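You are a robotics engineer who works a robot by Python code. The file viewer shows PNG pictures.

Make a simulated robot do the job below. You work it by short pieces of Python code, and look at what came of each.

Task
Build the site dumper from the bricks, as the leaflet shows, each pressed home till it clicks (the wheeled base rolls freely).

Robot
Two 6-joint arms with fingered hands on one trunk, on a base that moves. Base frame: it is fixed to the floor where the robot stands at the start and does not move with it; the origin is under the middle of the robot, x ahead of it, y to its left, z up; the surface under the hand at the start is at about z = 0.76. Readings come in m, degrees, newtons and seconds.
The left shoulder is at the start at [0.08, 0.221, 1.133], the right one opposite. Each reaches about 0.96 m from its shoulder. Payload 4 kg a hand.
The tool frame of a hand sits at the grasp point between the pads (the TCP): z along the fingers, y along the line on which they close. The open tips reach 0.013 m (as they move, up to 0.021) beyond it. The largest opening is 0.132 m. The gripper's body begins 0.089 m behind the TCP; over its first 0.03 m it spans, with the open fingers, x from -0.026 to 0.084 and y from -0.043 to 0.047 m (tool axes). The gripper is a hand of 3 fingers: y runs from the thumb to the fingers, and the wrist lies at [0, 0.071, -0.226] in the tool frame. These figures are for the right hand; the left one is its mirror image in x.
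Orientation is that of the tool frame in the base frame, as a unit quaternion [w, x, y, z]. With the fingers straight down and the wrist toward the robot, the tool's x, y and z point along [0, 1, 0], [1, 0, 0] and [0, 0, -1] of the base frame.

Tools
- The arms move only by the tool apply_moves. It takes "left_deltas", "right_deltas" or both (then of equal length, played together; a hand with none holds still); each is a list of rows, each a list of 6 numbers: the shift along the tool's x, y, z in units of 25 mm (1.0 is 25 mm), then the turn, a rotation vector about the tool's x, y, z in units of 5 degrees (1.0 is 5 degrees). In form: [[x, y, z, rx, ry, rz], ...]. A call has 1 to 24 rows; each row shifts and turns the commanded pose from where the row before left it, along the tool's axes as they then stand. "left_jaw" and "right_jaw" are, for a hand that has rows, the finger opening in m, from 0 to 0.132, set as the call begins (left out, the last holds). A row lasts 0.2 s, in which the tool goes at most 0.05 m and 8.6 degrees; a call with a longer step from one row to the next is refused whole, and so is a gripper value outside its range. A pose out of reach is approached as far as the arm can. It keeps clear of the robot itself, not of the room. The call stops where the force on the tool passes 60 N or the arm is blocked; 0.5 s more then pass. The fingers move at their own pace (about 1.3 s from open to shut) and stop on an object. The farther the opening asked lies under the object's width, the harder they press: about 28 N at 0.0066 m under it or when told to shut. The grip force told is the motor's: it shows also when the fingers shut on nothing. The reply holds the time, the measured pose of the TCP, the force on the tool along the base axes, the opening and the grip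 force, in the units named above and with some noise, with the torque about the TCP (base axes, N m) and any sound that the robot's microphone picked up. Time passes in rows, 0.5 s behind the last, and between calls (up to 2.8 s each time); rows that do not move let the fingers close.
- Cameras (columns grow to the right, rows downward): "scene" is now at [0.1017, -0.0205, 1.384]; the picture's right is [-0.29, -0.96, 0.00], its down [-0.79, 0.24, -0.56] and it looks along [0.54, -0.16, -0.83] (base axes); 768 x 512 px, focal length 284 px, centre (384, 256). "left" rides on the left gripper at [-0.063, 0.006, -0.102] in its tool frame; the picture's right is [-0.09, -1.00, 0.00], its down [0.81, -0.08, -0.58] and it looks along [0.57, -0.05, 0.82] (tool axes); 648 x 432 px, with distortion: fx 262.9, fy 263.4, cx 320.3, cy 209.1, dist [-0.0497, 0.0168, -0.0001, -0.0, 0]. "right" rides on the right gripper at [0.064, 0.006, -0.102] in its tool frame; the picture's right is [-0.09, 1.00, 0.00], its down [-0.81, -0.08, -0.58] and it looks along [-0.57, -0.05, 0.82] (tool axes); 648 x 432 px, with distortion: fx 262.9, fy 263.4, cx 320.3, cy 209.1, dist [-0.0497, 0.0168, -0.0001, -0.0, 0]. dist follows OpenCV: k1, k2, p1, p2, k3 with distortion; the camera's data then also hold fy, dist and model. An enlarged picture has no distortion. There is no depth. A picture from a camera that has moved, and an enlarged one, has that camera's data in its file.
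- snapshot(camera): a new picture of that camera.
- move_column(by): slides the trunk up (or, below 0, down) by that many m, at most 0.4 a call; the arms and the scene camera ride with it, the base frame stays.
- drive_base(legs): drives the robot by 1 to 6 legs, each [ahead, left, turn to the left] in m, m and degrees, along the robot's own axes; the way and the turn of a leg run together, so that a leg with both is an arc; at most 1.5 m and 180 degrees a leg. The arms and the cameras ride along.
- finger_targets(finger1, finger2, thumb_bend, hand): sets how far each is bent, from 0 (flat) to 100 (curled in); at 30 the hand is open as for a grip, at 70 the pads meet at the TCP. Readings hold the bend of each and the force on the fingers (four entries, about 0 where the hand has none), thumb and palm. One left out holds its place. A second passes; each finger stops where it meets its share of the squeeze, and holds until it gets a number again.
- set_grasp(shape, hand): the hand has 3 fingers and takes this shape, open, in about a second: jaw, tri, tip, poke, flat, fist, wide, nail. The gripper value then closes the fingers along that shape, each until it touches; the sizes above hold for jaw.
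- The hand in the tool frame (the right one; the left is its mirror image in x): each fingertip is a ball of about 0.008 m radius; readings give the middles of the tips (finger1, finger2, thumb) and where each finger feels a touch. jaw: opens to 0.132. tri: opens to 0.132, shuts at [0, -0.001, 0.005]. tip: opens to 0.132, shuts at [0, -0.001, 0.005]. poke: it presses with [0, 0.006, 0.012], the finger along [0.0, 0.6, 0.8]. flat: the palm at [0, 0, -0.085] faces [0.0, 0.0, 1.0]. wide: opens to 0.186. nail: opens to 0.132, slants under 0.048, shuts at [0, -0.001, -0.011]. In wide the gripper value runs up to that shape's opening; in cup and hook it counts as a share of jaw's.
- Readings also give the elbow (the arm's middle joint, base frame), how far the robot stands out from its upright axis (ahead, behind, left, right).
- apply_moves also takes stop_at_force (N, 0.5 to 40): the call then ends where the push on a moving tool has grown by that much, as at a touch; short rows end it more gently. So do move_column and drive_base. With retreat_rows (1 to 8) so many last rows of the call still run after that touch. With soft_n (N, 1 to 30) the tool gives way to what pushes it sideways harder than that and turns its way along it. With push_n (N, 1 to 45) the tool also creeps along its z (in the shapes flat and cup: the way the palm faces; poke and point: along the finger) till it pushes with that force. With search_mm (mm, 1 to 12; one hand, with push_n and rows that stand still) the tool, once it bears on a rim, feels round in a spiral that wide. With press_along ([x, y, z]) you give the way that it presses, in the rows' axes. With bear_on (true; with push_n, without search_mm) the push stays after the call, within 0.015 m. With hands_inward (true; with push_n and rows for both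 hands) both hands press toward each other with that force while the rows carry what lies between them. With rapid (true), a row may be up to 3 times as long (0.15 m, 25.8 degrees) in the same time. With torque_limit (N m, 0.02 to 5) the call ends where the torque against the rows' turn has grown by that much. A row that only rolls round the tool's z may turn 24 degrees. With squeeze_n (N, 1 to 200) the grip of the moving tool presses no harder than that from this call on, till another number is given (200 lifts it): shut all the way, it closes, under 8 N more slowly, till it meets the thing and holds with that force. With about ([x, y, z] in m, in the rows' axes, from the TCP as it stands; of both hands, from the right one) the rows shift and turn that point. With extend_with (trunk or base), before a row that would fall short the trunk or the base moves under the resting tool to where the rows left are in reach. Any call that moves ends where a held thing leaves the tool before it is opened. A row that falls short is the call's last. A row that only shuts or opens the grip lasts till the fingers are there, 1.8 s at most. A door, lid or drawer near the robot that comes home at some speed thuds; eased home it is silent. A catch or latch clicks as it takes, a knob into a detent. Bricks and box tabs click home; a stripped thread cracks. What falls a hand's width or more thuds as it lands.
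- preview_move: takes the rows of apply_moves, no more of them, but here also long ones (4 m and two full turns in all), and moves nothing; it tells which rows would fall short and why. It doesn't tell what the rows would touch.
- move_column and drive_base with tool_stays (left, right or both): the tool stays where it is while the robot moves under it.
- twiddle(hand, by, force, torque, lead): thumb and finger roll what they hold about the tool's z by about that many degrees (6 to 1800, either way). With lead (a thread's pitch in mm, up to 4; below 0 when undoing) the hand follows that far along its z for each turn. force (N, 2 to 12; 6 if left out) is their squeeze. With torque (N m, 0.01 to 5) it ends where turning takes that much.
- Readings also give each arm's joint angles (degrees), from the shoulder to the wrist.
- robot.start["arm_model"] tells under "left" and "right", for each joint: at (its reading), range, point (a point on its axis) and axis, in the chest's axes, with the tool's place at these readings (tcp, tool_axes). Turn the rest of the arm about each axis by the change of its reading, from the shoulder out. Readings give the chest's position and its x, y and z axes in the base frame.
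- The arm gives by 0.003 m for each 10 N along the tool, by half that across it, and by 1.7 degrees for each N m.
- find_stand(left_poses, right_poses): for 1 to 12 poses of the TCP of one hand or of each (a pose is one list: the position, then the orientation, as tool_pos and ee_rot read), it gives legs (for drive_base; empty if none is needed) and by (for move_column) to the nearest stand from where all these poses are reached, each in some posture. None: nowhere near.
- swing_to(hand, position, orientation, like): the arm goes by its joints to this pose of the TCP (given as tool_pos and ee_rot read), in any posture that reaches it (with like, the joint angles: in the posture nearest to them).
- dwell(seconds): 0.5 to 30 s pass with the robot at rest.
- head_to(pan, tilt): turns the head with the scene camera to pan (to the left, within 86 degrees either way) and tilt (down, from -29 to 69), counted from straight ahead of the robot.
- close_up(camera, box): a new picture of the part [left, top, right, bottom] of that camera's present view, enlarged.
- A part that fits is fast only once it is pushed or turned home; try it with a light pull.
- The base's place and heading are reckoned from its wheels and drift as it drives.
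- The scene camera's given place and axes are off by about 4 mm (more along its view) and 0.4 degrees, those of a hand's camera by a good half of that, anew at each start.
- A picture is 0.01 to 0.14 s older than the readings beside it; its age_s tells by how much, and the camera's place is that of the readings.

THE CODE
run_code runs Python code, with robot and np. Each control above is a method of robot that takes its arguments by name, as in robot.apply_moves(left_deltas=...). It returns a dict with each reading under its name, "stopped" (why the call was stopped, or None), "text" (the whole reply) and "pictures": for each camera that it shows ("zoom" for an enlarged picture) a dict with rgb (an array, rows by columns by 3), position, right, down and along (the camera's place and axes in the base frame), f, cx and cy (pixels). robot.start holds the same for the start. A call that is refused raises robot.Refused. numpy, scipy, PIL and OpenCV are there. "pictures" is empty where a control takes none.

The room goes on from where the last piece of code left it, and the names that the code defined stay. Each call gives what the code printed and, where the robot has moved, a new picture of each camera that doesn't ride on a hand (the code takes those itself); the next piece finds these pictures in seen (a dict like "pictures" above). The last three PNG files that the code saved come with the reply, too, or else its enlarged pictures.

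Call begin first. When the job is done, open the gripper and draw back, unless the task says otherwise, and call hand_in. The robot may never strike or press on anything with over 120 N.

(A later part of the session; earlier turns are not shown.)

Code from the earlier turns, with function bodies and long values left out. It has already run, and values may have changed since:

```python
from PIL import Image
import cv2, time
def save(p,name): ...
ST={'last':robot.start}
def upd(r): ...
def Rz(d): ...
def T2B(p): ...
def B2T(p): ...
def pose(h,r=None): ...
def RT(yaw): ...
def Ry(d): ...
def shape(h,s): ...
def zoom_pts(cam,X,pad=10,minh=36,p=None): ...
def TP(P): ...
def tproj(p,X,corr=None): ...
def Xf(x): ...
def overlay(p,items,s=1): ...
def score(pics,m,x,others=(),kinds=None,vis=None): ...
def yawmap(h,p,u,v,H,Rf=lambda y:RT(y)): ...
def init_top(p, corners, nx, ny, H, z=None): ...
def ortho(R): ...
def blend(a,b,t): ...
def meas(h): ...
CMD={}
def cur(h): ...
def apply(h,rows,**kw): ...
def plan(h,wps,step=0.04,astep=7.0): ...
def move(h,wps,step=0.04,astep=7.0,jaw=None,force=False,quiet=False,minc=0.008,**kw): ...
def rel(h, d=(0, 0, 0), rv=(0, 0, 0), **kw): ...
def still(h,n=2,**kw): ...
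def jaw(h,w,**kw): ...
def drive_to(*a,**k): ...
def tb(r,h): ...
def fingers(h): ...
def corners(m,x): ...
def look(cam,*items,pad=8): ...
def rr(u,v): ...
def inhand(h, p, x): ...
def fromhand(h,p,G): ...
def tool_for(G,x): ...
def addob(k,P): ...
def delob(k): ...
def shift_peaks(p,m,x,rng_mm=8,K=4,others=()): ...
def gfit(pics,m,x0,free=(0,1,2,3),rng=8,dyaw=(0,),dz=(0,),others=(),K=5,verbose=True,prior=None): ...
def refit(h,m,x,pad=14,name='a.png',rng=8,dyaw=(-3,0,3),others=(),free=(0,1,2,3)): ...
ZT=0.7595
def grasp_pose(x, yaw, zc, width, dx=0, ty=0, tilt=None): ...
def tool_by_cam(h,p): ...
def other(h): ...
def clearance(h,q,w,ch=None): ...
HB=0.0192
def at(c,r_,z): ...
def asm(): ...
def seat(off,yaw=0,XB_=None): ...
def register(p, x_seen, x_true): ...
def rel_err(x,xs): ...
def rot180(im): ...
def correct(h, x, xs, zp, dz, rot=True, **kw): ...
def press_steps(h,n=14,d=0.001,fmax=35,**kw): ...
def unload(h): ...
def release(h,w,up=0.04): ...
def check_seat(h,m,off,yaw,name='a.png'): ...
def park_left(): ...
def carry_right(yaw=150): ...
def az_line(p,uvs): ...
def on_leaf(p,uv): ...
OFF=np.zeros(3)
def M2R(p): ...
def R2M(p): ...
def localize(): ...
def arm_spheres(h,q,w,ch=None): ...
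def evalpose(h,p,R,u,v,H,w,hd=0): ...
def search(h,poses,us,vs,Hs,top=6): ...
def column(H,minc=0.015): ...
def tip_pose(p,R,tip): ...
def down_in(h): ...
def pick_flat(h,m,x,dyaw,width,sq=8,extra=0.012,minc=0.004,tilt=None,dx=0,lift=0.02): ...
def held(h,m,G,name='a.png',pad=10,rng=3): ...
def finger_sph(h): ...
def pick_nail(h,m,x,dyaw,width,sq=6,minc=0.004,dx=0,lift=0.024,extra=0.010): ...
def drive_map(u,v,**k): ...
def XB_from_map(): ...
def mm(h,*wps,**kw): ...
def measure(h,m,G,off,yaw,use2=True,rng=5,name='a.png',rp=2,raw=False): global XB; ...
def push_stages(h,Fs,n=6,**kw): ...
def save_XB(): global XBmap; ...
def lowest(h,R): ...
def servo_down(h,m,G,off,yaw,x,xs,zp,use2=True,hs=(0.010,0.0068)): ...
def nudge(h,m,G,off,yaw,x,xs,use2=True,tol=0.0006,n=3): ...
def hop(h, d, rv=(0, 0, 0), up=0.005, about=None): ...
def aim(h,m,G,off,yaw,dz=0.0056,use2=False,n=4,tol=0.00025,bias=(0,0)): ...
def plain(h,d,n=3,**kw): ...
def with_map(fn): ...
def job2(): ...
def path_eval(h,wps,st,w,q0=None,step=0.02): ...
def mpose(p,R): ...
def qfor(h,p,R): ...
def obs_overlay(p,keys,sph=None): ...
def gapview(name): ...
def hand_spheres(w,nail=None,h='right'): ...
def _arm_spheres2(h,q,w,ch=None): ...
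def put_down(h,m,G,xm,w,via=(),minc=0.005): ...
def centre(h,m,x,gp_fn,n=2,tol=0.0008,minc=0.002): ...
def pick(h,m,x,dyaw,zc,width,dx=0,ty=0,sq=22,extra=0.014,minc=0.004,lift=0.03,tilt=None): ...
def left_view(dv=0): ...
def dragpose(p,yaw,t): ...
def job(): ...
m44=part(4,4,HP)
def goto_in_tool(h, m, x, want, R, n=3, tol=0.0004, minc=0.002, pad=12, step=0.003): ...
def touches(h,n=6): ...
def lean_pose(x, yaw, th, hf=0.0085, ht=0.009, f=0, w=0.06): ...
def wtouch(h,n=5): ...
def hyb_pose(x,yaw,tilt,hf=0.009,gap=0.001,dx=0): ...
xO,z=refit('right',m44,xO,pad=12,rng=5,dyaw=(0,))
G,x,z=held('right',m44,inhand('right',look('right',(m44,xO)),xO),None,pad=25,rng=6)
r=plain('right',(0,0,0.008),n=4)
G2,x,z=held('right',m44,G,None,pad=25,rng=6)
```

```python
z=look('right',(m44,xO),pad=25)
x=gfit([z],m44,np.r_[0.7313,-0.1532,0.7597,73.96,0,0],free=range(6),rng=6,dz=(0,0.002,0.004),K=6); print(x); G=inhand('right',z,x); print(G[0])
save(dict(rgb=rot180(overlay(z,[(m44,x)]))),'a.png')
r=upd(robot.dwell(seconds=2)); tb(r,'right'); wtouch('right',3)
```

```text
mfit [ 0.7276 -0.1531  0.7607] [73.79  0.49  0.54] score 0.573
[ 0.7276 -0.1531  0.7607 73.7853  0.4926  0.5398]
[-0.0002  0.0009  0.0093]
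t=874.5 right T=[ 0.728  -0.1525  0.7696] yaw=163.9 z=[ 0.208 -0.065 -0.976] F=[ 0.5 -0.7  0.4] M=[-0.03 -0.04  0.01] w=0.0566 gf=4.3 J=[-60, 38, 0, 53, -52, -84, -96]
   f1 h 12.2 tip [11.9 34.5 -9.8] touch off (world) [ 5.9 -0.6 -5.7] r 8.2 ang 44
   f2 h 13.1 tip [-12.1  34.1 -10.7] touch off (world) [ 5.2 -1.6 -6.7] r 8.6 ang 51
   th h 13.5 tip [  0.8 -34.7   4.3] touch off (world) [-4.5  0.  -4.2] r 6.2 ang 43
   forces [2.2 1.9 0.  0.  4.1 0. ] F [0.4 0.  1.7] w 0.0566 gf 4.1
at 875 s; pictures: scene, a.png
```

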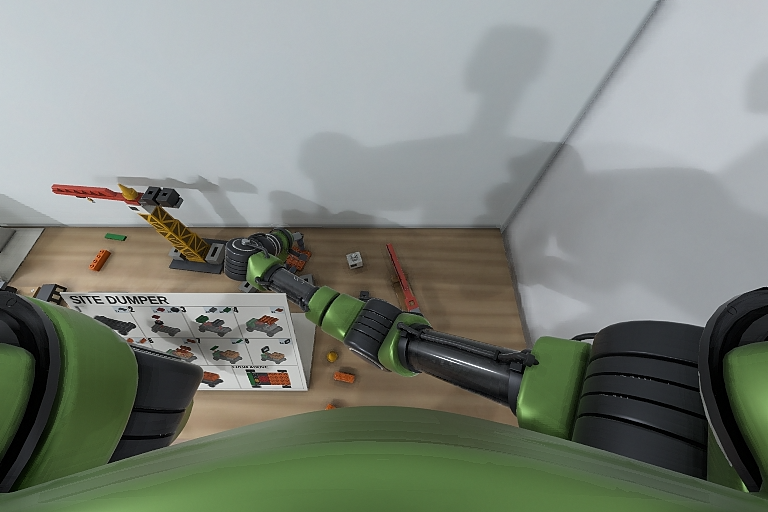

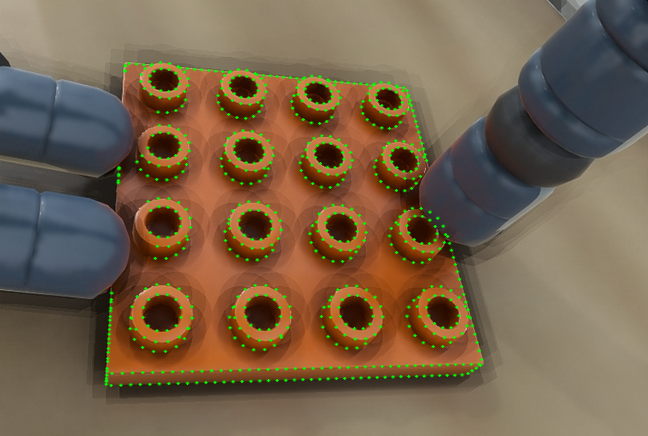

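```python
r=upd(robot.finger_targets(thumb_bend=44,hand='right')); CMD.pop('right',None)
r=rel('right',(0,0,0.02),step=0.008,minc=0.002)
r=shape('right','nail'); r=jaw('right',0.040); r=still('right',2); r=upd(robot.finger_targets(thumb_bend=43,hand='right')); fingers('right')
xO,z=refit('right',m44,np.r_[x[:4],0,0],pad=12,rng=5,dyaw=(0,))
xO[2]=ZT; p,R=hyb_pose(xO,xO[3]+90,11.8,gap=0.0003); tp,tR=tool_by_cam('right',z); d=B2T(p)-tp; print('d',d)
pc,_=cur('right'); tgt=np.r_[(pc+T2B(d))[:2],p[2]]
r=move('right',[(tgt+[0,0,0.012],R),(tgt+[0,0,0.003],R)],step=0.002,stop_at_force=2.5,minc=0.005)
r=rel('right',(0,0,-0.008),step=0.0007,stop_at_force=2,minc=0.004)
r=still('right',6,push_n=3,press_along=down_in('right')); tb(r,'right'); wtouch('right',3)
for b in (45,47,48.5):
    r=upd(robot.finger_targets(thumb_bend=b,hand='right')); print(b); wtouch('right',2)
z=look('right',(m44,xO),pad=25); Image.fromarray(rot180(z['rgb'])).save('a.png')
```

```text
t=877.4 right T=[ 0.7273 -0.1525  0.7873] yaw=163.8 z=[ 0.207 -0.061 -0.977] F=[ 0.3  0.3 -0.1] M=[ 0.01  0.01 -0.01] w=0.0731 gf=0.1 J=[-60, 38, 0, 57, -52, -86, -99]
  tips [[0.012, 0.0284, -0.0089], [-0.0112, 0.028, -0.0114], [0.0, -0.0366, -0.0008]] forces [0.0, 0.0, 0.0, 0.1, 0.1, 0.0] touch None
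mfit [ 0.7287 -0.1537  0.7602] [73.93  0.    0.  ] score 0.560
d [-0.0086  0.003  -0.0245]
t=885.5 right T=[ 0.718  -0.1493  0.7688] yaw=163.8 z=[ 0.198 -0.058 -0.978] F=[-1.  -0.4  0.4] M=[-0.01  0.03  0.03] w=0.0684 gf=0.0 J=[-61, 38, 0, 53, -52, -85, -96]
t=887.9 right T=[ 0.719  -0.15    0.7627] yaw=163.6 z=[ 0.194 -0.06  -0.979] F=[-0.3  0.3  0.3] M=[ 0.02 -0.01  0.02] w=0.0682 gf=0.3 J=[-61, 38, 0, 52, -52, -84, -95] >> stopped in row 10 (right hand): the force on the tool changed by as much as was asked; the commanded pose now lies on the row's line, as far along as the tool got
t=889.3 right T=[ 0.719  -0.1504  0.7623] yaw=163.8 z=[ 0.191 -0.06  -0.98 ] F=[-1.4 -0.4  3.8] M=[0.04 0.12 0.  ] w=0.0681 gf=1.8 J=[-61, 38, 0, 52, -51, -84, -95]
   f1 h 8.0 tip [ 12.   28.6 -11.1] touch off (world) [ 1.3 -0.3 -7.8] r 7.9 ang 80
   f2 h 8.3 tip [-11.2  28.  -11.4] touch off (world) [ 0.9  0.3 -8.5] r 8.5 ang 84
   th h 9.3 tip [ -0.1 -53.    4.2] touch off (world) [nan nan nan] r nan ang nan
   forces [1.4 1.5 0.  0.1 0.  0. ] F [-1.5 -0.3  2.7] w 0.0681 gf 1.5
45
   f1 h 8.0 tip [ 12.   28.6 -11.1] touch off (world) [ 1.4 -0.5 -8.3] r 8.5 ang 80
   f2 h 8.3 tip [-11.2  28.  -11.4] touch off (world) [ 0.8  0.6 -8.9] r 9.0 ang 84
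   th h 9.5 tip [  0.2 -50.9   3.6] touch off (world) [nan nan nan] r nan ang nan
   forces [1.4 1.4 0.  0.  0.2 0. ] F [-0.5 -1.2  2.3] w 0.0657 gf 1.3
47
   f1 h 7.6 tip [ 12.   28.6 -11.1] touch off (world) [ 3.2 -1.  -5.1] r 6.1 ang 57
   f2 h 8.0 tip [-11.9  28.  -11.5] touch off (world) [ 3.1 -0.6 -6.2] r 7.0 ang 63
   th h 8.5 tip [  0.3 -48.1   3.8] touch off (world) [-4.5  1.8 -4.4] r 6.6 ang 42
   forces [1.8 1.8 0.1 0.  2.4 0. ] F [ 0.5 -0.5  3.2] w 0.0627 gf 2.8
48.5
   f1 h 8.1 tip [ 12.6  29.5 -10.6] touch off (world) [ 5.1 -0.9 -2.3] r 5.7 ang 24
   f2 h 8.6 tip [-12.6  29.1 -11. ] touch off (world) [ 4.3 -1.9 -3.3] r 5.8 ang 35
   th h 7.2 tip [ -0.2 -45.5   6.3] touch off (world) [-4.6  1.4 -1.9] r 5.2 ang 21
   forces [2.4 2.4 0.  0.  6.2 0. ] F [ 2.1 -1.3  5. ] w 0.0622 gf 5.6
at 896 s; pictures: scene, a.png
```

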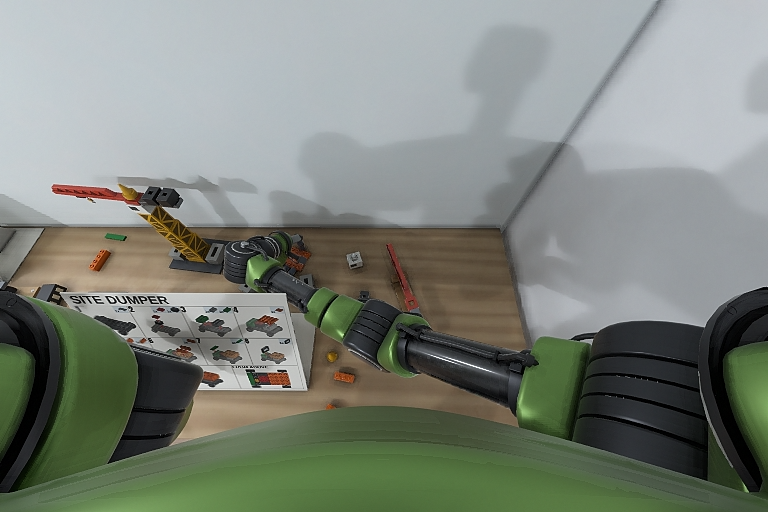

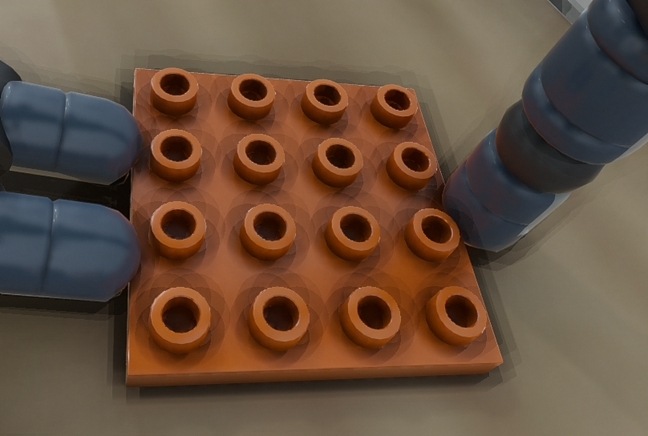

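```python
x=xO.copy()
CMD.pop('right',None)
for k in range(6):
    p,R=cur('right'); r=apply('right',[list(map(float,np.r_[R.T@np.array([0,0,0.001])/0.025,0,0,0]))])
    z=look('right',(m44,x),pad=14); x=gfit([z],m44,x,free=range(6),rng=3,K=3,verbose=False); print(k,'T',B2T(pose('right')[0]),'plate',x,'%.2f'%score([z],m44,x)); wtouch('right',1)
Image.fromarray(rot180(z['rgb'])).save('a.png')
```

```text
0 T [ 0.7208 -0.1481  0.7644] plate [ 0.7258 -0.1528  0.7586 73.8365 -0.031  -0.4337] 0.57
   f1 h 8.1 tip [12.  29.9 -9.5] touch off (world) [ 6.5 -1.  -1.3] r 6.7 ang 11
   f2 h 9.0 tip [-12.1  30.1 -10.5] touch off (world) [ 5.7 -1.8 -1.8] r 6.3 ang 17
   th h 8.3 tip [ -0.2 -45.5   6.3] touch off (world) [-8.   1.6 -1.3] r 8.2 ang 9
   forces [1.9 2.  0.1 0.1 5.1 0. ] F [ 1.8 -0.   2.9] w 0.0622 gf 5.0
1 T [ 0.7204 -0.1482  0.7645] plate [ 0.7253 -0.1528  0.7587 73.8569  0.0452 -0.5439] 0.57
   f1 h 8.1 tip [12.  29.9 -9.5] touch off (world) [ 7.  -1.  -1.5] r 7.2 ang 12
   f2 h 9.0 tip [-12.1  30.1 -10.5] touch off (world) [ 7.2 -1.9 -1.6] r 7.7 ang 12
   th h 8.2 tip [ -0.2 -45.5   6.3] touch off (world) [-6.9  1.9 -0.7] r 7.1 ang 5
   forces [2.  2.  0.1 0.  4.9 0. ] F [0.9 0.5 1.7] w 0.0619 gf 4.4
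2 T [ 0.7204 -0.1482  0.7646] plate [ 0.7255 -0.1524  0.7593 73.7961  0.0717 -0.4677] 0.57
   f1 h 7.7 tip [12.  29.9 -9.5] touch off (world) [ 6.9 -1.2 -1.7] r 7.2 ang 13
   f2 h 8.6 tip [-12.1  30.1 -10.5] touch off (world) [ 6.4 -2.1 -2.4] r 7.1 ang 19
   th h 7.9 tip [ -0.2 -45.5   6.3] touch off (world) [-7.6  2.2 -1. ] r 7.9 ang 7
   forces [1.9 1.9 0.  0.  4.9 0.1] F [0.7 0.2 3.5] w 0.0619 gf 4.6
3 T [ 0.7198 -0.1515  0.7658] plate [ 0.7249 -0.1522  0.7616 73.8999  0.1589 -0.2539] 0.57
   f1 h 9.7 tip [12.  29.9 -9.5] touch off (world) [ 7.  -1.4 -2.5] r 7.6 ang 19
   f2 h 10.6 tip [-12.1  30.1 -10.5] touch off (world) [ 5.7 -2.2 -4.1] r 7.4 ang 34
   th h 9.6 tip [ -0.2 -45.5   6.3] touch off (world) [-6.3  2.  -2.5] r 7.1 ang 21
   forces [1.8 1.7 0.  0.  4.2 0.1] F [1.  0.5 1.4] w 0.0618 gf 3.2
4 T [ 0.7192 -0.1488  0.7676] plate [ 0.7236 -0.1524  0.7598 73.7939  0.0994 -0.656 ] 0.57
   f1 h 10.1 tip [12.  28.2 -9.6] touch off (world) [nan nan nan] r nan ang nan
   f2 h 9.9 tip [-12.   28.5  -9.5] touch off (world) [nan nan nan] r nan ang nan
   th h 12.0 tip [ -0.2 -46.2   3.9] touch off (world) [-5.5  1.9 -6.1] r 8.4 ang 47
   forces [0.1 0.1 0.  0.  0.5 0.1] F [-0.3 -0.8  0.3] w 0.062 gf 0.7
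5 T [ 0.7185 -0.1495  0.7668] plate [ 0.7252 -0.1521  0.7595 73.9075  0.1301 -0.526 ] 0.57
   f1 h 11.0 tip [11.8 28.4 -9.8] touch off (world) [ 5.4 -1.4 -4.1] r 6.9 ang 36
   f2 h 11.0 tip [-11.6  29.9 -10.1] touch off (world) [ 6.4 -1.5 -3.7] r 7.6 ang 29
   th h 12.3 tip [ -0.3 -45.8   4.3] touch off (world) [nan nan nan] r nan ang nan
   forces [0.3 0.4 0.  0.  0.2 0. ] F [0.3 0.3 0.3] w 0.0617 gf 0.3
at 902 s; pictures: scene, a.png
```

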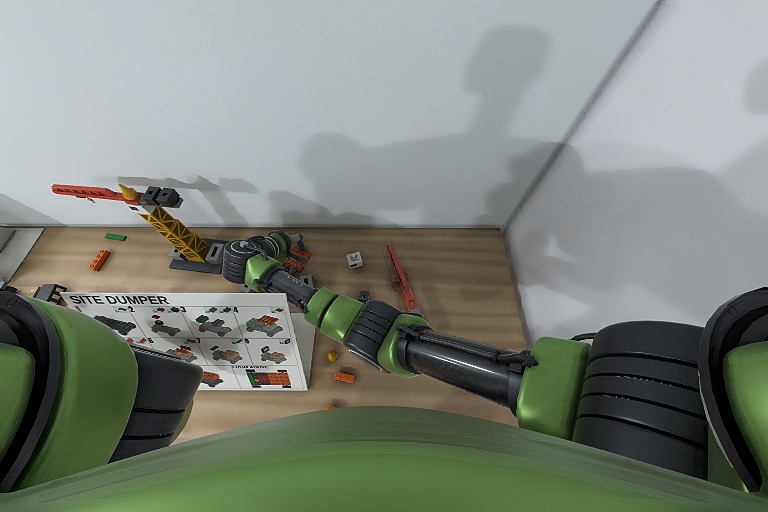

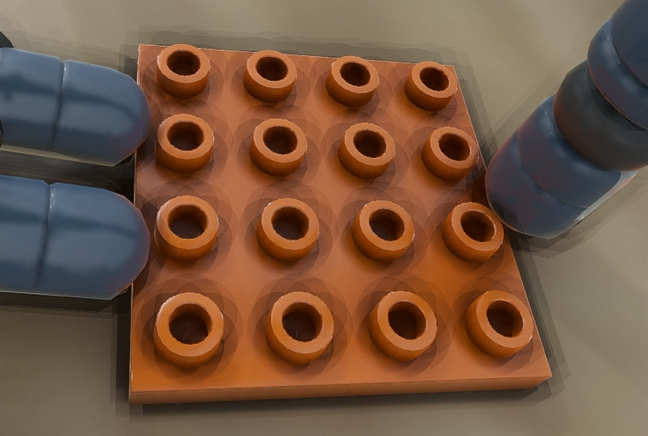

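```python
r=upd(robot.finger_targets(thumb_bend=43,hand='right')); CMD.pop('right',None)
r=rel('right',(0,0,0.03),step=0.008,minc=0.002)
r=shape('right','jaw'); ST['nail']=False; r=jaw('right',0.05,squeeze_n=10); r=still('right',2)
xO,z=refit('right',m44,np.r_[x[:4],0,0],pad=12,rng=5,dyaw=(0,),name=None); xO[2]=ZT; xOm=np.r_[R2M(xO[:3]),xO[3]-OFF[2]]; print(xOm)
r=mm('right',(0.71,-0.27,0.86,155),(0.70,-0.40,0.92,RT(140)@Ry(-20)),(0.70,-0.66,0.98,RT(150)@Ry(-20)),jaw=0.0)
r=column(1.45)
z=zoom_pts('scene',TP(M2R(np.array([(0.8,-0.15,ZT),(0.8,-0.62,ZT),(0.28,-0.15,ZT),(0.28,-0.62,ZT)]))),4); z['cam']='scene'; save(z,'a.png'); zS=z
```

```text
t=904.6 right T=[ 0.7195 -0.1495  0.7965] yaw=163.9 z=[ 0.197 -0.057 -0.979] F=[-0.2 -0.6  0. ] M=[-0.06 -0.01 -0.01] w=0.0695 gf=0.0 J=[-61, 38, 0, 58, -51, -88, -99]
mfit [ 0.7254 -0.1524  0.7598] [73.86  0.    0.  ] score 0.577
[ 0.7086 -0.2214  0.7595 69.8605]
t=911.5 right T=[ 0.752  -0.5912  0.9824] yaw=153.9 z=[ 0.145  0.309 -0.94 ] F=[ 0.5  0.1 -0.7] M=[-0.01  0.01  0.  ] w=0.0004 gf=10.0 J=[-3, 8, 0, 143, -8, -108, -144]
chest 1.4499 None
at 914 s; pictures: scene, a.png
```

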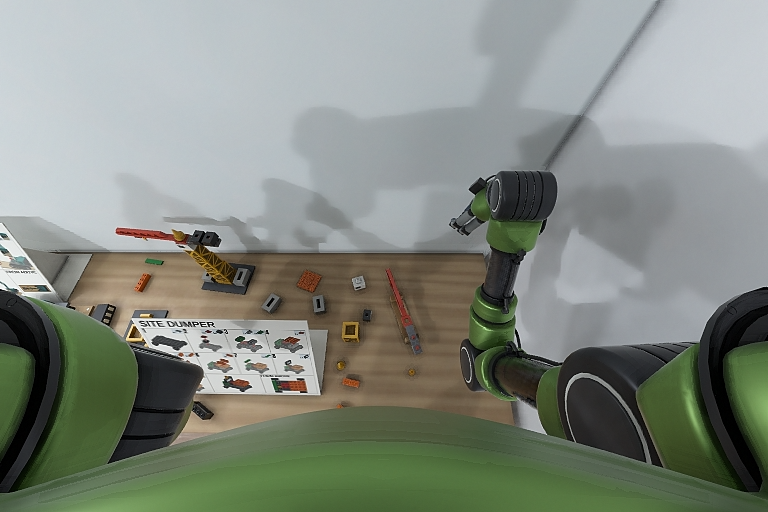

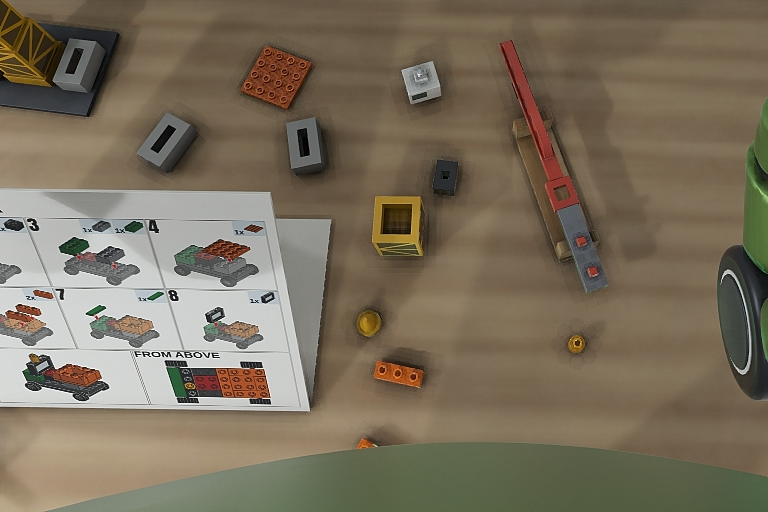

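```python
def topview(p,u0,u1,v0,v1,s=1600,zz=None):
    zz=ZT if zz is None else zz
    us=np.arange(u1,u0,-1/s); vs=np.arange(v1,v0,-1/s); U,V=np.meshgrid(us,vs,indexing='ij')
    X=M2R(np.c_[U.ravel(),V.ravel(),np.full(U.size,zz)]); uv=tproj(p,X); uv=np.array(uv[0] if isinstance(uv,tuple) else uv)
    im=cv2.remap(p['rgb'],uv[:,0].reshape(U.shape).astype(np.float32),uv[:,1].reshape(U.shape).astype(np.float32),cv2.INTER_CUBIC)
    px=lambda u,v:(int(round((v1-v)*s)),int(round((u1-u)*s)))
    return np.ascontiguousarray(im),px
im,px=topview(zS,0.26,0.82,-0.66,-0.15)
for u in np.arange(0.3,0.81,0.05): cv2.line(im,px(u,-0.15),px(u,-0.66),(255,255,255),1); cv2.putText(im,'%.2f'%u,px(u+0.002,-0.152),0,0.45,(255,255,0),1)
for v in np.arange(-0.2,-0.66,-0.05): cv2.line(im,px(0.26,v),px(0.82,v),(255,255,255),1); cv2.putText(im,'%.2f'%v,px(0.81,v),0,0.45,(255,255,0),1)
route=[(0.7086,-0.2214),(0.72,-0.31),(0.675,-0.335),(0.635,-0.365),(0.635,-0.43),(0.615,-0.49),(0.55,-0.505),(0.45,-0.50),(0.33,-0.50)]
for c in route:
    Q=np.array([(Rz(xOm[3])@np.array([a,b,0]))[:2]*0.032+c for a,b in ((1,1),(1,-1),(-1,-1),(-1,1))]); cv2.polylines(im,[np.array([px(*q) for q in Q])],True,(0,255,0),1)
Image.fromarray(im).save('a.png')
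```

```text
at 914 s; pictures: a.png
```

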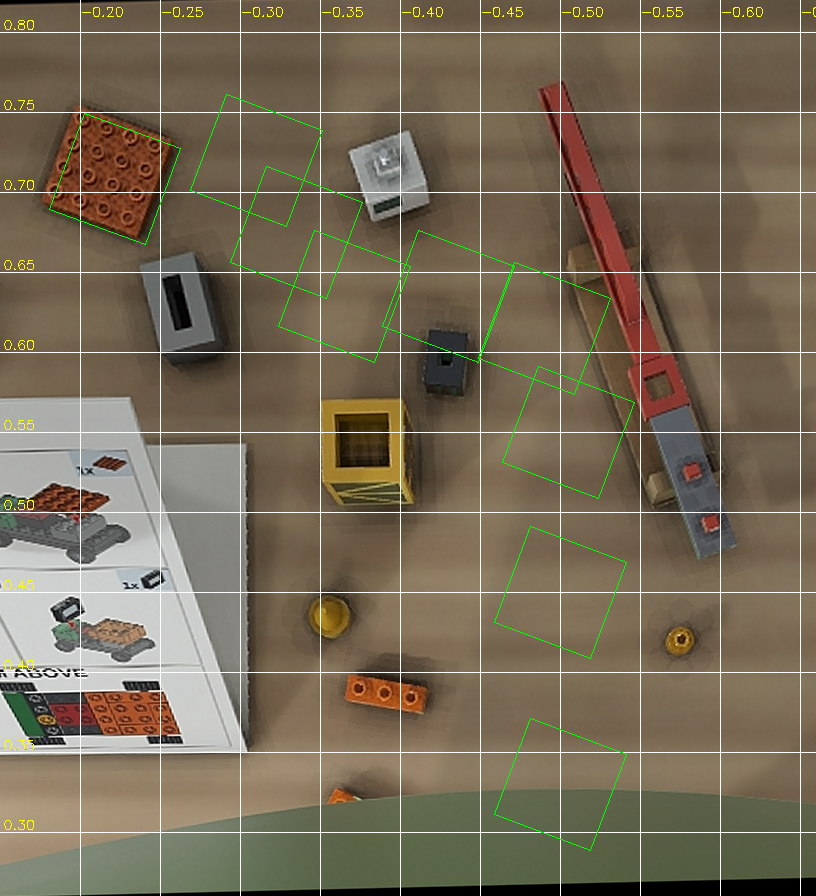

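```python
r=column(1.28)
r=mm('right',(0.70,-0.40,0.92,RT(140)@Ry(-20)),(0.71,-0.27,0.86,155),(xOm[0],xOm[1],0.81,xOm[3]+90))
r=shape('right','nail'); ST['nail']=True; r=jaw('right',0.054,squeeze_n=200); r=still('right',2); fingers('right')
xO=np.r_[M2R(xOm[:3]),xOm[3]+OFF[2],0,0]
xO,z=refit('right',m44,xO,pad=10,rng=6,dyaw=(-2,0,2)); R=RT(xO[3]+90)
xO,G,z=goto_in_tool('right',m44,xO,(0.0,-0.0002,0.020),R,n=1)
xO,G,z=goto_in_tool('right',m44,xO,(0.0,-0.0002,0.0125),R,n=2)
wtouch('right',2)
Image.fromarray(rot180(look('right',(m44,xO),pad=25)['rgb'])).save('a.png')
```

```text
chest 1.2816 None
t=920.1 right T=[ 0.7222 -0.1523  0.8132] yaw=163.8 z=[ 0.003 -0.    -1.   ] F=[-0.   0.8 -0.4] M=[0.01 0.   0.02] w=0.0004 gf=9.8 J=[-56, 39, 0, 62, -39, -91, -106]
  tips [[0.0116, 0.0351, -0.0068], [-0.0119, 0.0338, -0.0069], [-0.0001, -0.0362, -0.0081]] forces [0.0, 0.1, 0.0, 0.0, 0.0, 0.1] touch None
mfit [ 0.7251 -0.1513  0.7608] [73.91  0.    0.  ] score 0.589
  in tool [-1.4 -3.1 52.4] X [-1.     0.001  0.002] up [-0.002 -0.004 -1.   ]
  in tool [ 0.6  2.4 17.7] X [-1.     0.002  0.   ] up [-0.    -0.005 -1.   ]
  in tool [ 0.6  2.4 17.8] X [-1.     0.002  0.   ] up [-0.    -0.005 -1.   ]
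  in tool [-0.6 -0.3 12.8] X [-1.     0.002  0.001] up [-0.001 -0.004 -1.   ]
  in tool [ 0.6  0.2 12.9] X [-1.     0.001 -0.001] up [ 0.001 -0.004 -1.   ]
   f1 h 20.2 tip [11.6 35.1 -6.8] touch off (world) [nan nan nan] r nan ang nan
   f2 h 20.3 tip [-11.9  33.8  -6.9] touch off (world) [nan nan nan] r nan ang nan
   th h 21.7 tip [ -0.1 -36.2  -8.1] touch off (world) [nan nan nan] r nan ang nan
   forces [0.  0.1 0.  0.  0.  0.1] F [-0.2  0.8  0.3] w 0.0537 gf 0.1
at 930 s; pictures: scene, a.png
```

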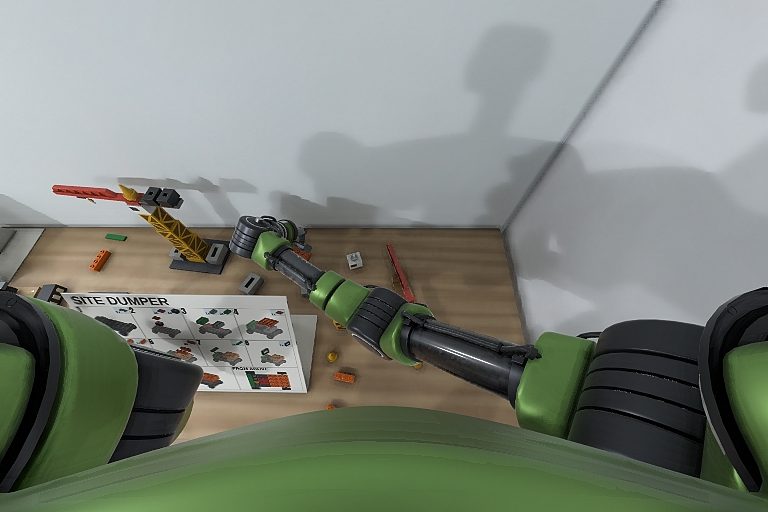

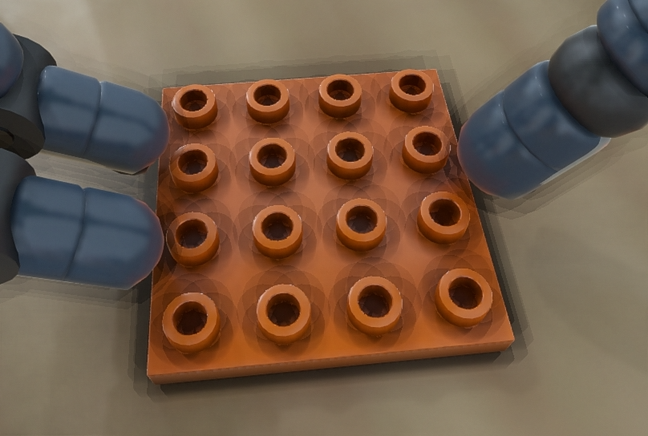

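```python
r=rel('right',(0,0,-0.0052),step=0.0008,stop_at_force=2,minc=0.004); r=still('right',2); wtouch('right',2)
z=look('right',(m44,xO),pad=25); x=gfit([z],m44,xO,free=(0,1,2,3),rng=3,verbose=False); G=inhand('right',z,x); print(G[0])
r=apply('right',[[0]*6]*6,right_jaw=0.0,squeeze_n=4); tb(r,'right'); wtouch('right',4)
G,x,z=held('right',m44,G,None,pad=25); Image.fromarray(rot180(z['rgb'])).save('a.png')
```

```text
t=931.7 right T=[ 0.7256 -0.153   0.7672] yaw=163.8 z=[ 0.003 -0.    -1.   ] F=[-0.3  0.   0.6] M=[0.01 0.   0.01] w=0.0537 gf=0.1 J=[-56, 39, 0, 54, -39, -84, -101]
   f1 h 14.5 tip [11.6 35.1 -6.8] touch off (world) [nan nan nan] r nan ang nan
   f2 h 14.4 tip [-11.8  35.3  -6.7] touch off (world) [nan nan nan] r nan ang nan
   th h 16.0 tip [ -0.1 -36.2  -8.1] touch off (world) [nan nan nan] r nan ang nan
   forces [0.  0.  0.  0.  0.1 0. ] F [-1.1 -0.  -0.3] w 0.0537 gf 0.1
[ 0.0009 -0.0003  0.0069]
t=934.8 right T=[ 0.7255 -0.153   0.7674] yaw=163.8 z=[ 0.003 -0.    -1.   ] F=[0.3 0.6 0.9] M=[-0.01  0.02 -0.02] w=0.0435 gf=4.0 J=[-56, 39, 0, 54, -39, -84, -101]
   f1 h 17.8 tip [ 11.9  30.7 -10. ] touch off (world) [ 5.7  3.2 -7.9] r 10.3 ang 50
   f2 h 18.6 tip [-12.5  30.3 -10.8] touch off (world) [ 3.2 -4.6 -7.9] r 9.7 ang 54
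   th h 20.1 tip [ -0.3 -31.2 -12.1] touch off (world) [ -0.6  -2.7 -10.9] r 11.2 ang 76
   forces [2.  2.1 0.  0.  4.6 0. ] F [-0.3 -0.1 -0.1] w 0.0435 gf 4.0
mfit [ 0.7278 -0.1528  0.7595] [72.86  0.31 -0.62] score 0.571
 in hand [ 0.0013 -0.0022  0.007 ] up [ 0.006  0.006 -1.   ] X [-1.    -0.016 -0.006]
at 936 s; pictures: scene, a.png
```

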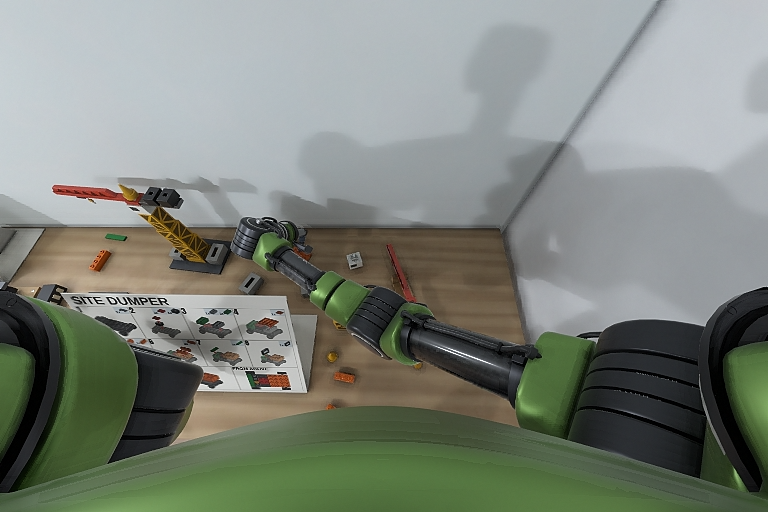

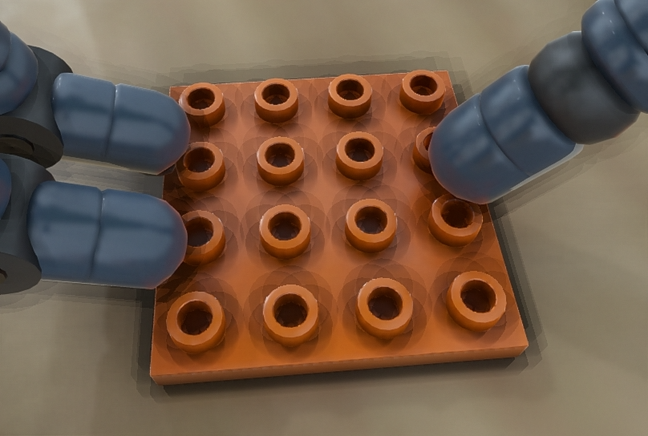

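```python
r=jaw('right',0.048); r=still('right',1)
r=plain('right',(0,0,-0.0017),n=3); wtouch('right',2)
r=apply('right',[[0]*6]*6,right_jaw=0.0,squeeze_n=5); tb(r,'right'); wtouch('right',4)
G,x,z=held('right',m44,G,None,pad=25); Image.fromarray(rot180(z['rgb'])).save('a.png')
```

```text
t=938.2 right T=[ 0.7267 -0.1516  0.7648] yaw=163.8 z=[ 0.004  0.001 -1.   ] F=[0.1 0.8 0.4] M=[-0.03 -0.06 -0.02] w=0.0477 gf=0.0 J=[-56, 39, 0, 53, -39, -84, -101]
   f1 h 15.7 tip [ 11.7  32.  -10.6] touch off (world) [nan nan nan] r nan ang nan
   f2 h 16.2 tip [-11.7  30.3 -11.1] touch off (world) [nan nan nan] r nan ang nan
   th h 16.6 tip [  0.1 -33.1 -11.3] touch off (world) [-2.3 -0.4 -7.2] r 7.6 ang 72
   forces [0.  0.  0.  0.  1.2 0. ] F [ 0.6 -0.3  1.4] w 0.0478 gf 0.1
t=940.6 right T=[ 0.7267 -0.1516  0.7652] yaw=163.8 z=[ 0.006  0.003 -1.   ] F=[1.4 0.2 2.5] M=[-0.   -0.02  0.02] w=0.0432 gf=4.9 J=[-56, 39, 0, 53, -39, -84, -101]
   f1 h 16.5 tip [ 12.2  29.8 -11. ] touch off (world) [ 5.   2.9 -8.3] r 10.1 ang 55
   f2 h 16.6 tip [-12.2  30.3 -11. ] touch off (world) [ 4.5 -3.3 -7. ] r 9.0 ang 52
   th h 18.1 tip [ -0.2 -31.6 -12.3] touch off (world) [-2.   0.4 -9.1] r 9.3 ang 77
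   forces [2.9 3.2 0.  0.  7.4 0. ] F [ 0.4 -0.1  2.8] w 0.0432 gf 5.3
mfit [ 0.728  -0.1536  0.76  ] [72.95  0.26 -0.44] score 0.571
 in hand [ 0.0014 -0.0024  0.0056] up [ 0.004  0.    -1.   ] X [-1.    -0.016 -0.004]
at 942 s; pictures: scene, a.png
```

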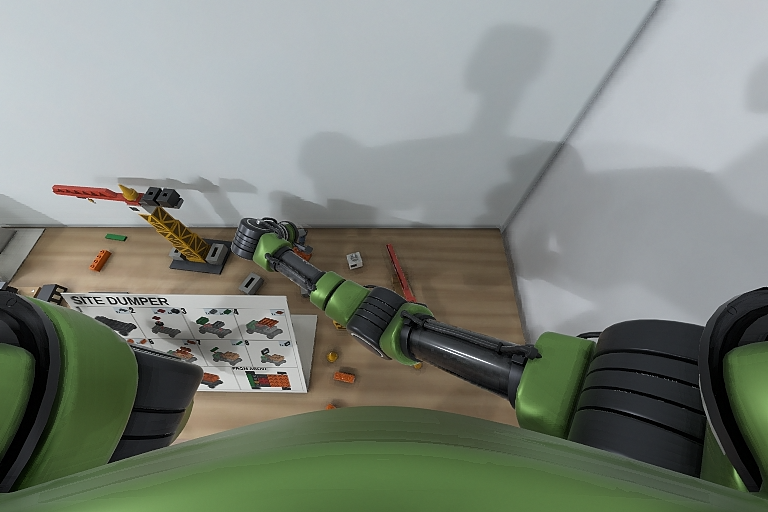

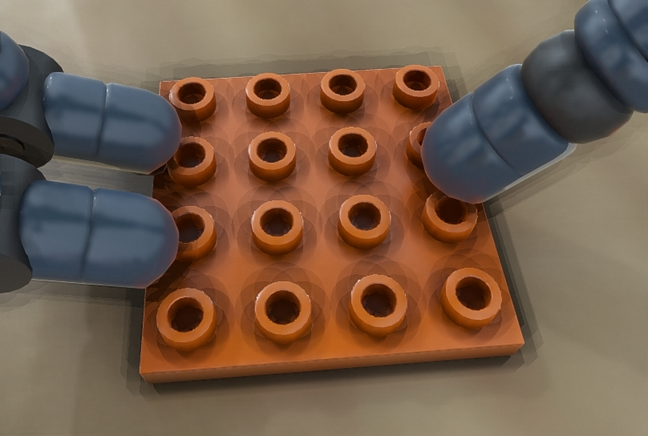

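```python
r=plain('right',(0,0,0.009),n=4); wtouch('right',3)
G2,x,z=held('right',m44,G,None,pad=25,rng=3); Image.fromarray(rot180(z['rgb'])).save('a.png')
```

```text
t=943.1 right T=[ 0.7249 -0.1523  0.775 ] yaw=163.8 z=[ 0.004  0.001 -1.   ] F=[0.3 0.2 0.2] M=[-0.02 -0.01  0.02] w=0.0432 gf=5.2 J=[-56, 39, 0, 55, -39, -85, -102]
   f1 h 26.3 tip [ 12.2  29.8 -11. ] touch off (world) [ 4.9  2.7 -8.1] r 9.8 ang 55
   f2 h 25.4 tip [-11.7  29.8 -10.1] touch off (world) [ 4. -4. -6.] r 8.2 ang 47
   th h 27.8 tip [ -0.2 -31.6 -12.3] touch off (world) [-2.2 -0.4 -9.8] r 10.1 ang 77
   forces [3.  2.4 0.  0.  6.9 0. ] F [-0.6  0.2  0.3] w 0.0432 gf 4.4
mfit [ 0.7271 -0.153   0.7682] [73.03 -0.35 -0.08] score 0.575
 in hand [ 0.0015 -0.0023  0.0059] up [-0.007 -0.001 -1.   ] X [-1.    -0.015  0.007]
at 944 s; pictures: scene, a.png
```

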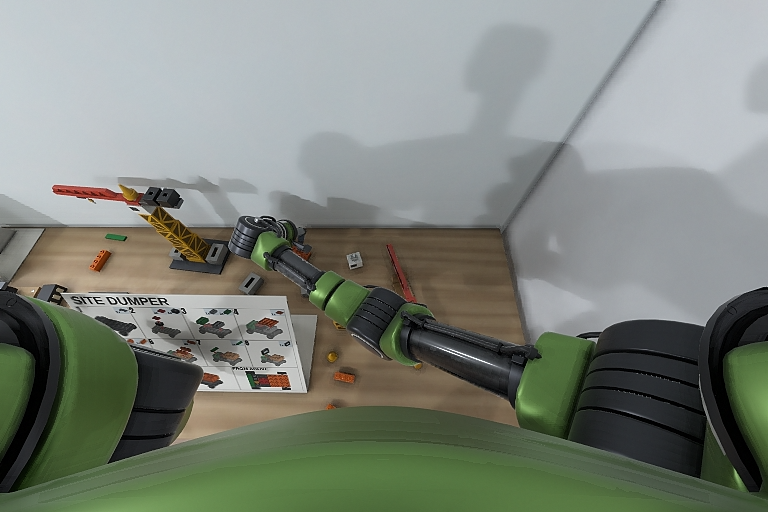

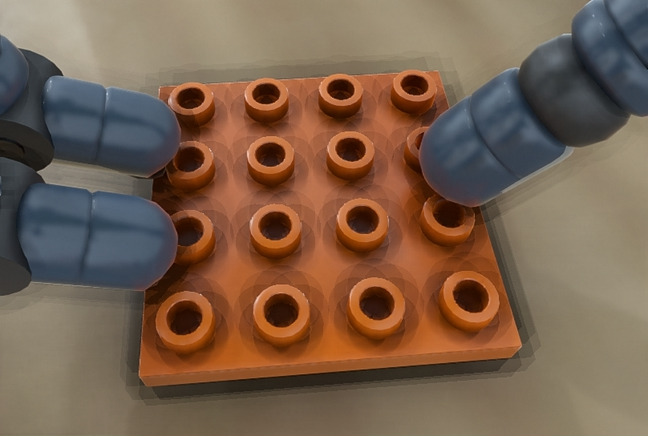

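```python
G=G2
r=upd(robot.dwell(seconds=12)); G,x,z=held('right',m44,G,None,pad=14)
for k in range(2):
    r=plain('right',(0.012,0,0.004),n=1); r=plain('right',(-0.012,0,-0.004),n=1)
r=upd(robot.dwell(seconds=12)); G,x,z=held('right',m44,G,None,pad=14); wtouch('right',3)
```

```text
mfit [ 0.7272 -0.153   0.7681] [73.03  0.12 -0.19] score 0.573
 in hand [ 0.0014 -0.0024  0.0059] up [ 0.001 -0.001 -1.   ] X [-1.    -0.015 -0.001]
t=956.8 right T=[ 0.7388 -0.1522  0.7778] yaw=163.8 z=[ 0.004  0.001 -1.   ] F=[-1.   0.6 -0.6] M=[ 0.01 -0.02  0.03] w=0.0432 gf=5.2 J=[-55, 40, 0, 53, -39, -84, -102]
t=957.5 right T=[ 0.7267 -0.1507  0.776 ] yaw=163.8 z=[ 0.004  0.001 -1.   ] F=[ 0.3 -0.1  0.4] M=[0.03 0.02 0.01] w=0.0432 gf=5.2 J=[-56, 39, 0, 55, -39, -85, -102]
t=958.1 right T=[ 0.7386 -0.1516  0.7791] yaw=163.9 z=[ 0.004  0.001 -1.   ] F=[-0.3 -0.5 -0.8] M=[ 0.04 -0.01  0.01] w=0.0432 gf=5.4 J=[-55, 40, 0, 53, -39, -84, -103]
t=958.9 right T=[ 0.7286 -0.1508  0.7758] yaw=163.8 z=[ 0.004  0.001 -1.   ] F=[0.5 0.  0.4] M=[0.03 0.01 0.03] w=0.0432 gf=5.4 J=[-56, 39, 0, 55, -39, -85, -102]
mfit [ 0.73   -0.1545  0.7688] [73.07 -0.53 -0.08] score 0.569
 in hand [ 0.0014 -0.0021  0.0059] up [-0.009  0.001 -1.   ] X [-1.    -0.015  0.009]
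   f1 h 27.0 tip [ 12.2  29.8 -11. ] touch off (world) [ 5.1  3.2 -7.8] r 9.9 ang 53
   f2 h 26.9 tip [-11.9  30.1 -10.9] touch off (world) [ 3.2 -3.9 -7.8] r 9.3 ang 57
   th h 28.5 tip [ -0.2 -31.6 -12.3] touch off (world) [ -1.8  -1.  -10. ] r 10.3 ang 78
   forces [2.7 3.  0.1 0.  7.1 0. ] F [ 0.4 -0.4  0.6] w 0.0435 gf 5.6
at 972 s; pictures: scene, 2457_zoom.png, 2469_zoom.png
```

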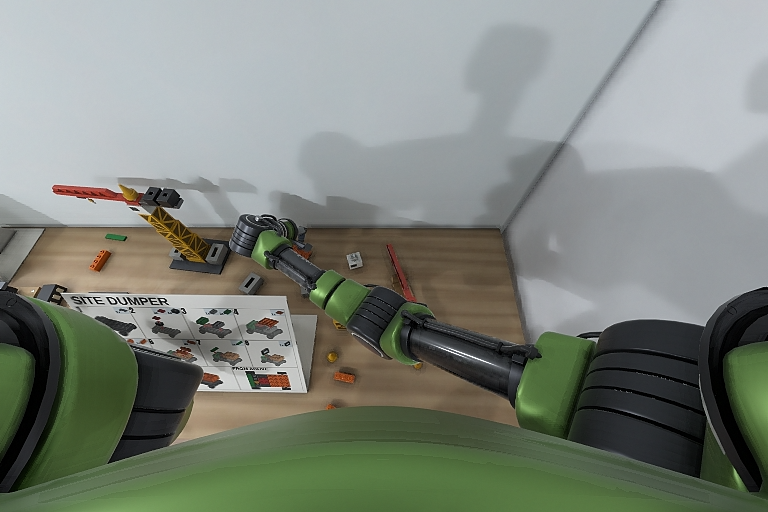

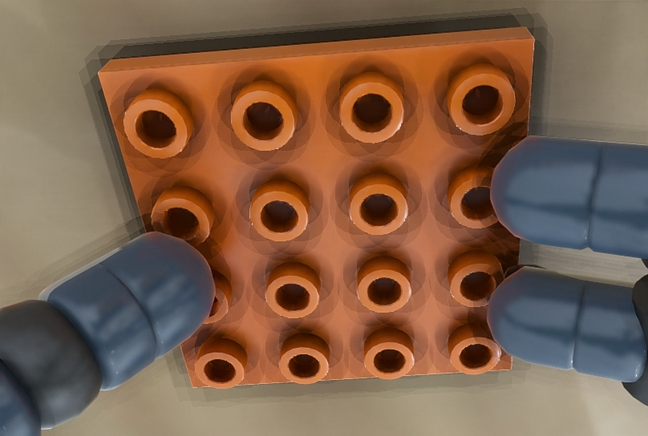

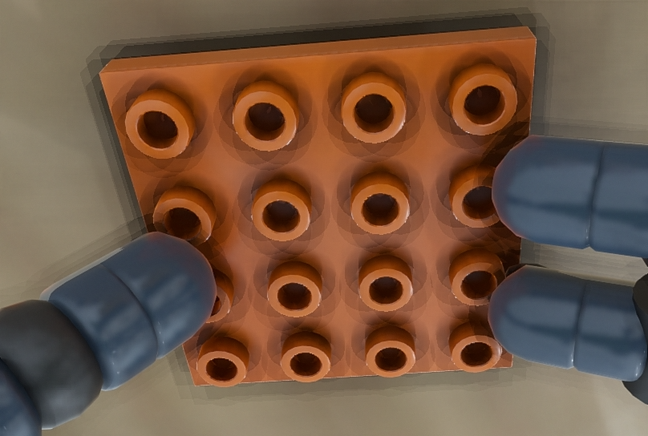

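```python
r=rel('right',(0,0,0.06),step=0.008)
r=mm('right',(0.71,-0.28,0.86,158),(0.70,-0.40,0.90,RT(150)@Ry(-12)),(0.69,-0.47,0.90,RT(150)@Ry(-12)),step=0.015,astep=3)
G,x,z=held('right',m44,G,None,pad=14)
r=column(1.50)
G,x,z=held('right',m44,G,'a.png',pad=14); tb(r,'right')
```

```text
t=974.0 right T=[ 0.7263 -0.1534  0.8338] yaw=163.8 z=[ 0.004  0.001 -1.   ] F=[-0.1 -1.  -0.2] M=[-0.01  0.02 -0.04] w=0.0435 gf=4.6 J=[-56, 40, 0, 64, -39, -93, -108]
t=978.2 right T=[ 0.7242 -0.4011  0.9007] yaw=154.1 z=[ 0.084  0.182 -0.98 ] F=[-0.3 -0.4 -0.2] M=[ 0.01  0.   -0.04] w=0.0435 gf=4.7 J=[-38, 10, 0, 123, -34, -104, -124]
mfit [ 0.7258 -0.4014  0.8934] [63.36 10.43 -4.74] score 0.560
 in hand [ 0.0014 -0.0022  0.006 ] up [-0.001 -0.001 -1.   ] X [-1.    -0.015  0.001]
chest 1.4975 None
mfit [ 0.7255 -0.4026  1.113 ] [63.36 10.38 -4.73] score 0.563
 in hand [ 0.0013 -0.0022  0.0061] up [-0.001 -0.001 -1.   ] X [-1.    -0.015  0.001]
t=981.5 right T=[ 0.724  -0.4008  1.1184] yaw=154.1 z=[ 0.084  0.179 -0.98 ] F=[-0.5  0.1 -0.3] M=[-0.04 -0.02  0.03] w=0.0435 gf=5.2 J=[-38, 10, 0, 123, -34, -104, -124]
at 981 s; pictures: scene, a.png
```

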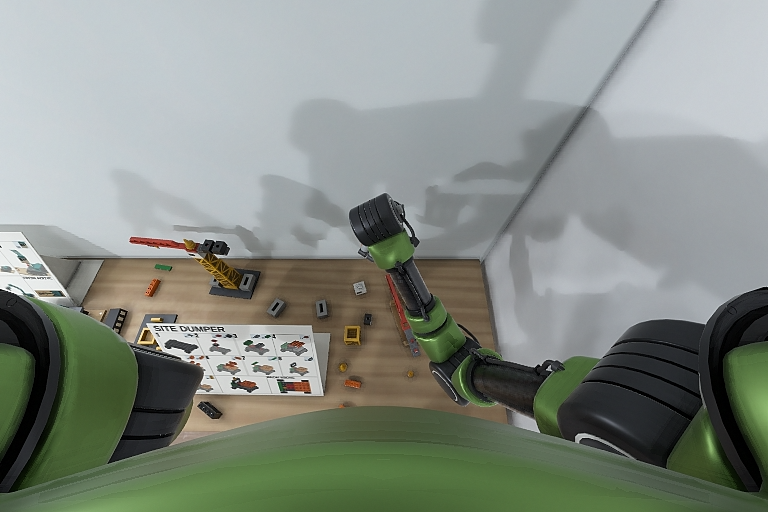

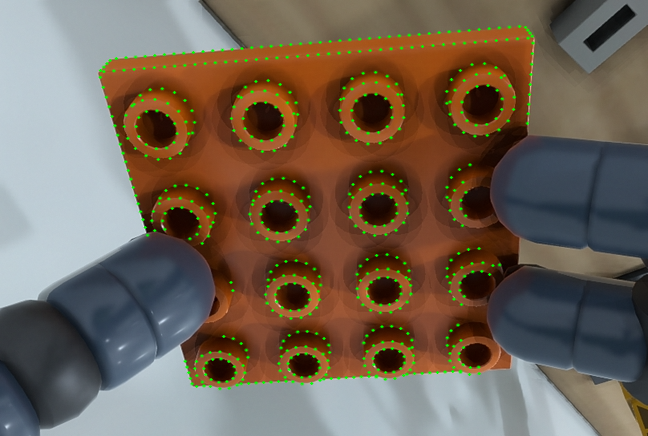

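```python
r=drive_map(-0.06,-0.42)
r=drive_map(-0.10,0.315)
r=mm('right',(0.39,0.30,1.03,165),step=0.015,astep=3)
r=drive_map(-0.15,0.315)
G,x,z=held('right',m44,G,'a.png',pad=14); tb(r,'right')
```

```text
stand (array([-0.0217, -0.4051]), 4.100000000000001) None
localize [ 6.01 50.12  4.33] inliers 140 of 237
 map stand [-0.054  -0.4197]
stand (array([-0.1188,  0.3024]), 4.5) None
localize [10.72 49.69  5.22] inliers 168 of 247
 map stand [-0.096   0.3022]
t=991.8 right T=[0.3652 0.3444 1.0287] yaw=170.1 z=[-0.     0.003 -1.   ] F=[-1.3 -0.6  0.1] M=[-0.01 -0.01  0.02] w=0.0431 gf=4.6 J=[-35, 8, 0, 109, -29, -89, -137]
stand (array([-0.1741,  0.3102]), 4.200000000000001) None
localize [11.3  49.54  5.25] inliers 149 of 228
 map stand [-0.1508  0.3155]
mfit [0.3138 0.3492 1.0215] [79.16  0.07  0.47] score 0.592
 in hand [ 0.0014 -0.0024  0.006 ] up [ 0.001 -0.007 -1.   ] X [-1.    -0.015 -0.001]
t=993.7 right T=[0.3128 0.3511 1.0282] yaw=170.1 z=[-0.001  0.001 -1.   ] F=[-0.4  0.6  0.1] M=[0.02 0.02 0.01] w=0.0431 gf=4.9 J=[-35, 9, 0, 109, -29, -89, -137]
at 994 s; pictures: scene, a.png
```

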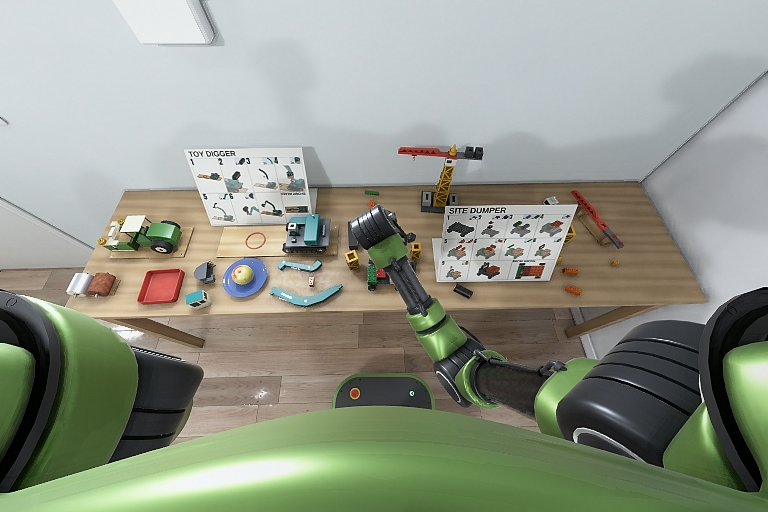

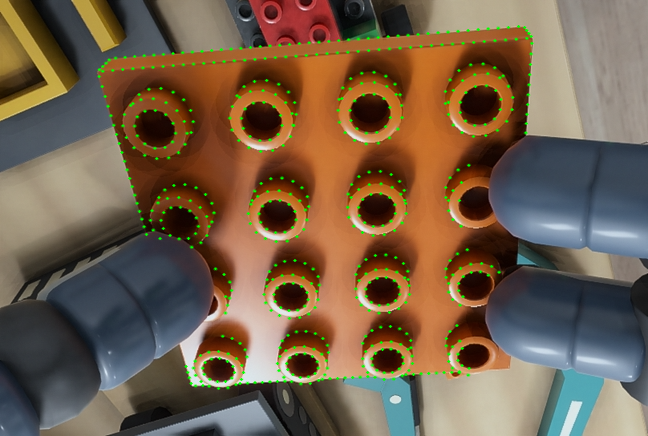

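```python
XB=XB_from_map(); oN=at(5.5,1.5,HB); yN=180; mN=m44
xs=seat(oN,yN); tp,tR=tool_for(G,xs)
r=move('right',[(tp+[0,0,0.12],tR),(tp+[0,0,0.05],tR)],step=0.015,astep=3); r=still('right')
r=left_view(); r=still('left')
G,x,xs,zp=measure('right',mN,G,oN,yN,rng=8)
```

```text
t=996.6 right T=[0.3426 0.318  0.8674] yaw=184.2 z=[ 0.011  0.005 -1.   ] F=[-0.  -0.3 -0.2] M=[ 0.04 -0.02  0.01] w=0.0433 gf=5.6 J=[-27, 4, 0, 86, -21, -55, -146]
t=1002.1 left T=[0.2512 0.516  0.8603] yaw=220.4 z=[ 0.27  -0.319 -0.908] F=[-0.5 -0.4 -0.4] M=[0.   0.   0.02] w=0.1319 gf=0.0 J=[-3, -19, 0, 105, -14, -41, -125]
mfit [0.3403 0.3428 0.7937] [274.25  -0.38  -0.01] score 0.583
 one view : d mm [ 1.44  5.38 49.54] rot [-1.38 -0.62 -0.76] score 0.577
mfit [0.3428 0.345  0.7934] [274.34  -0.19   0.2 ] score 0.534
 two views: d mm [ 1.39  5.23 50.02] rot [-1.13 -0.29 -0.78]
at 1003 s; pictures: scene, a.png
```

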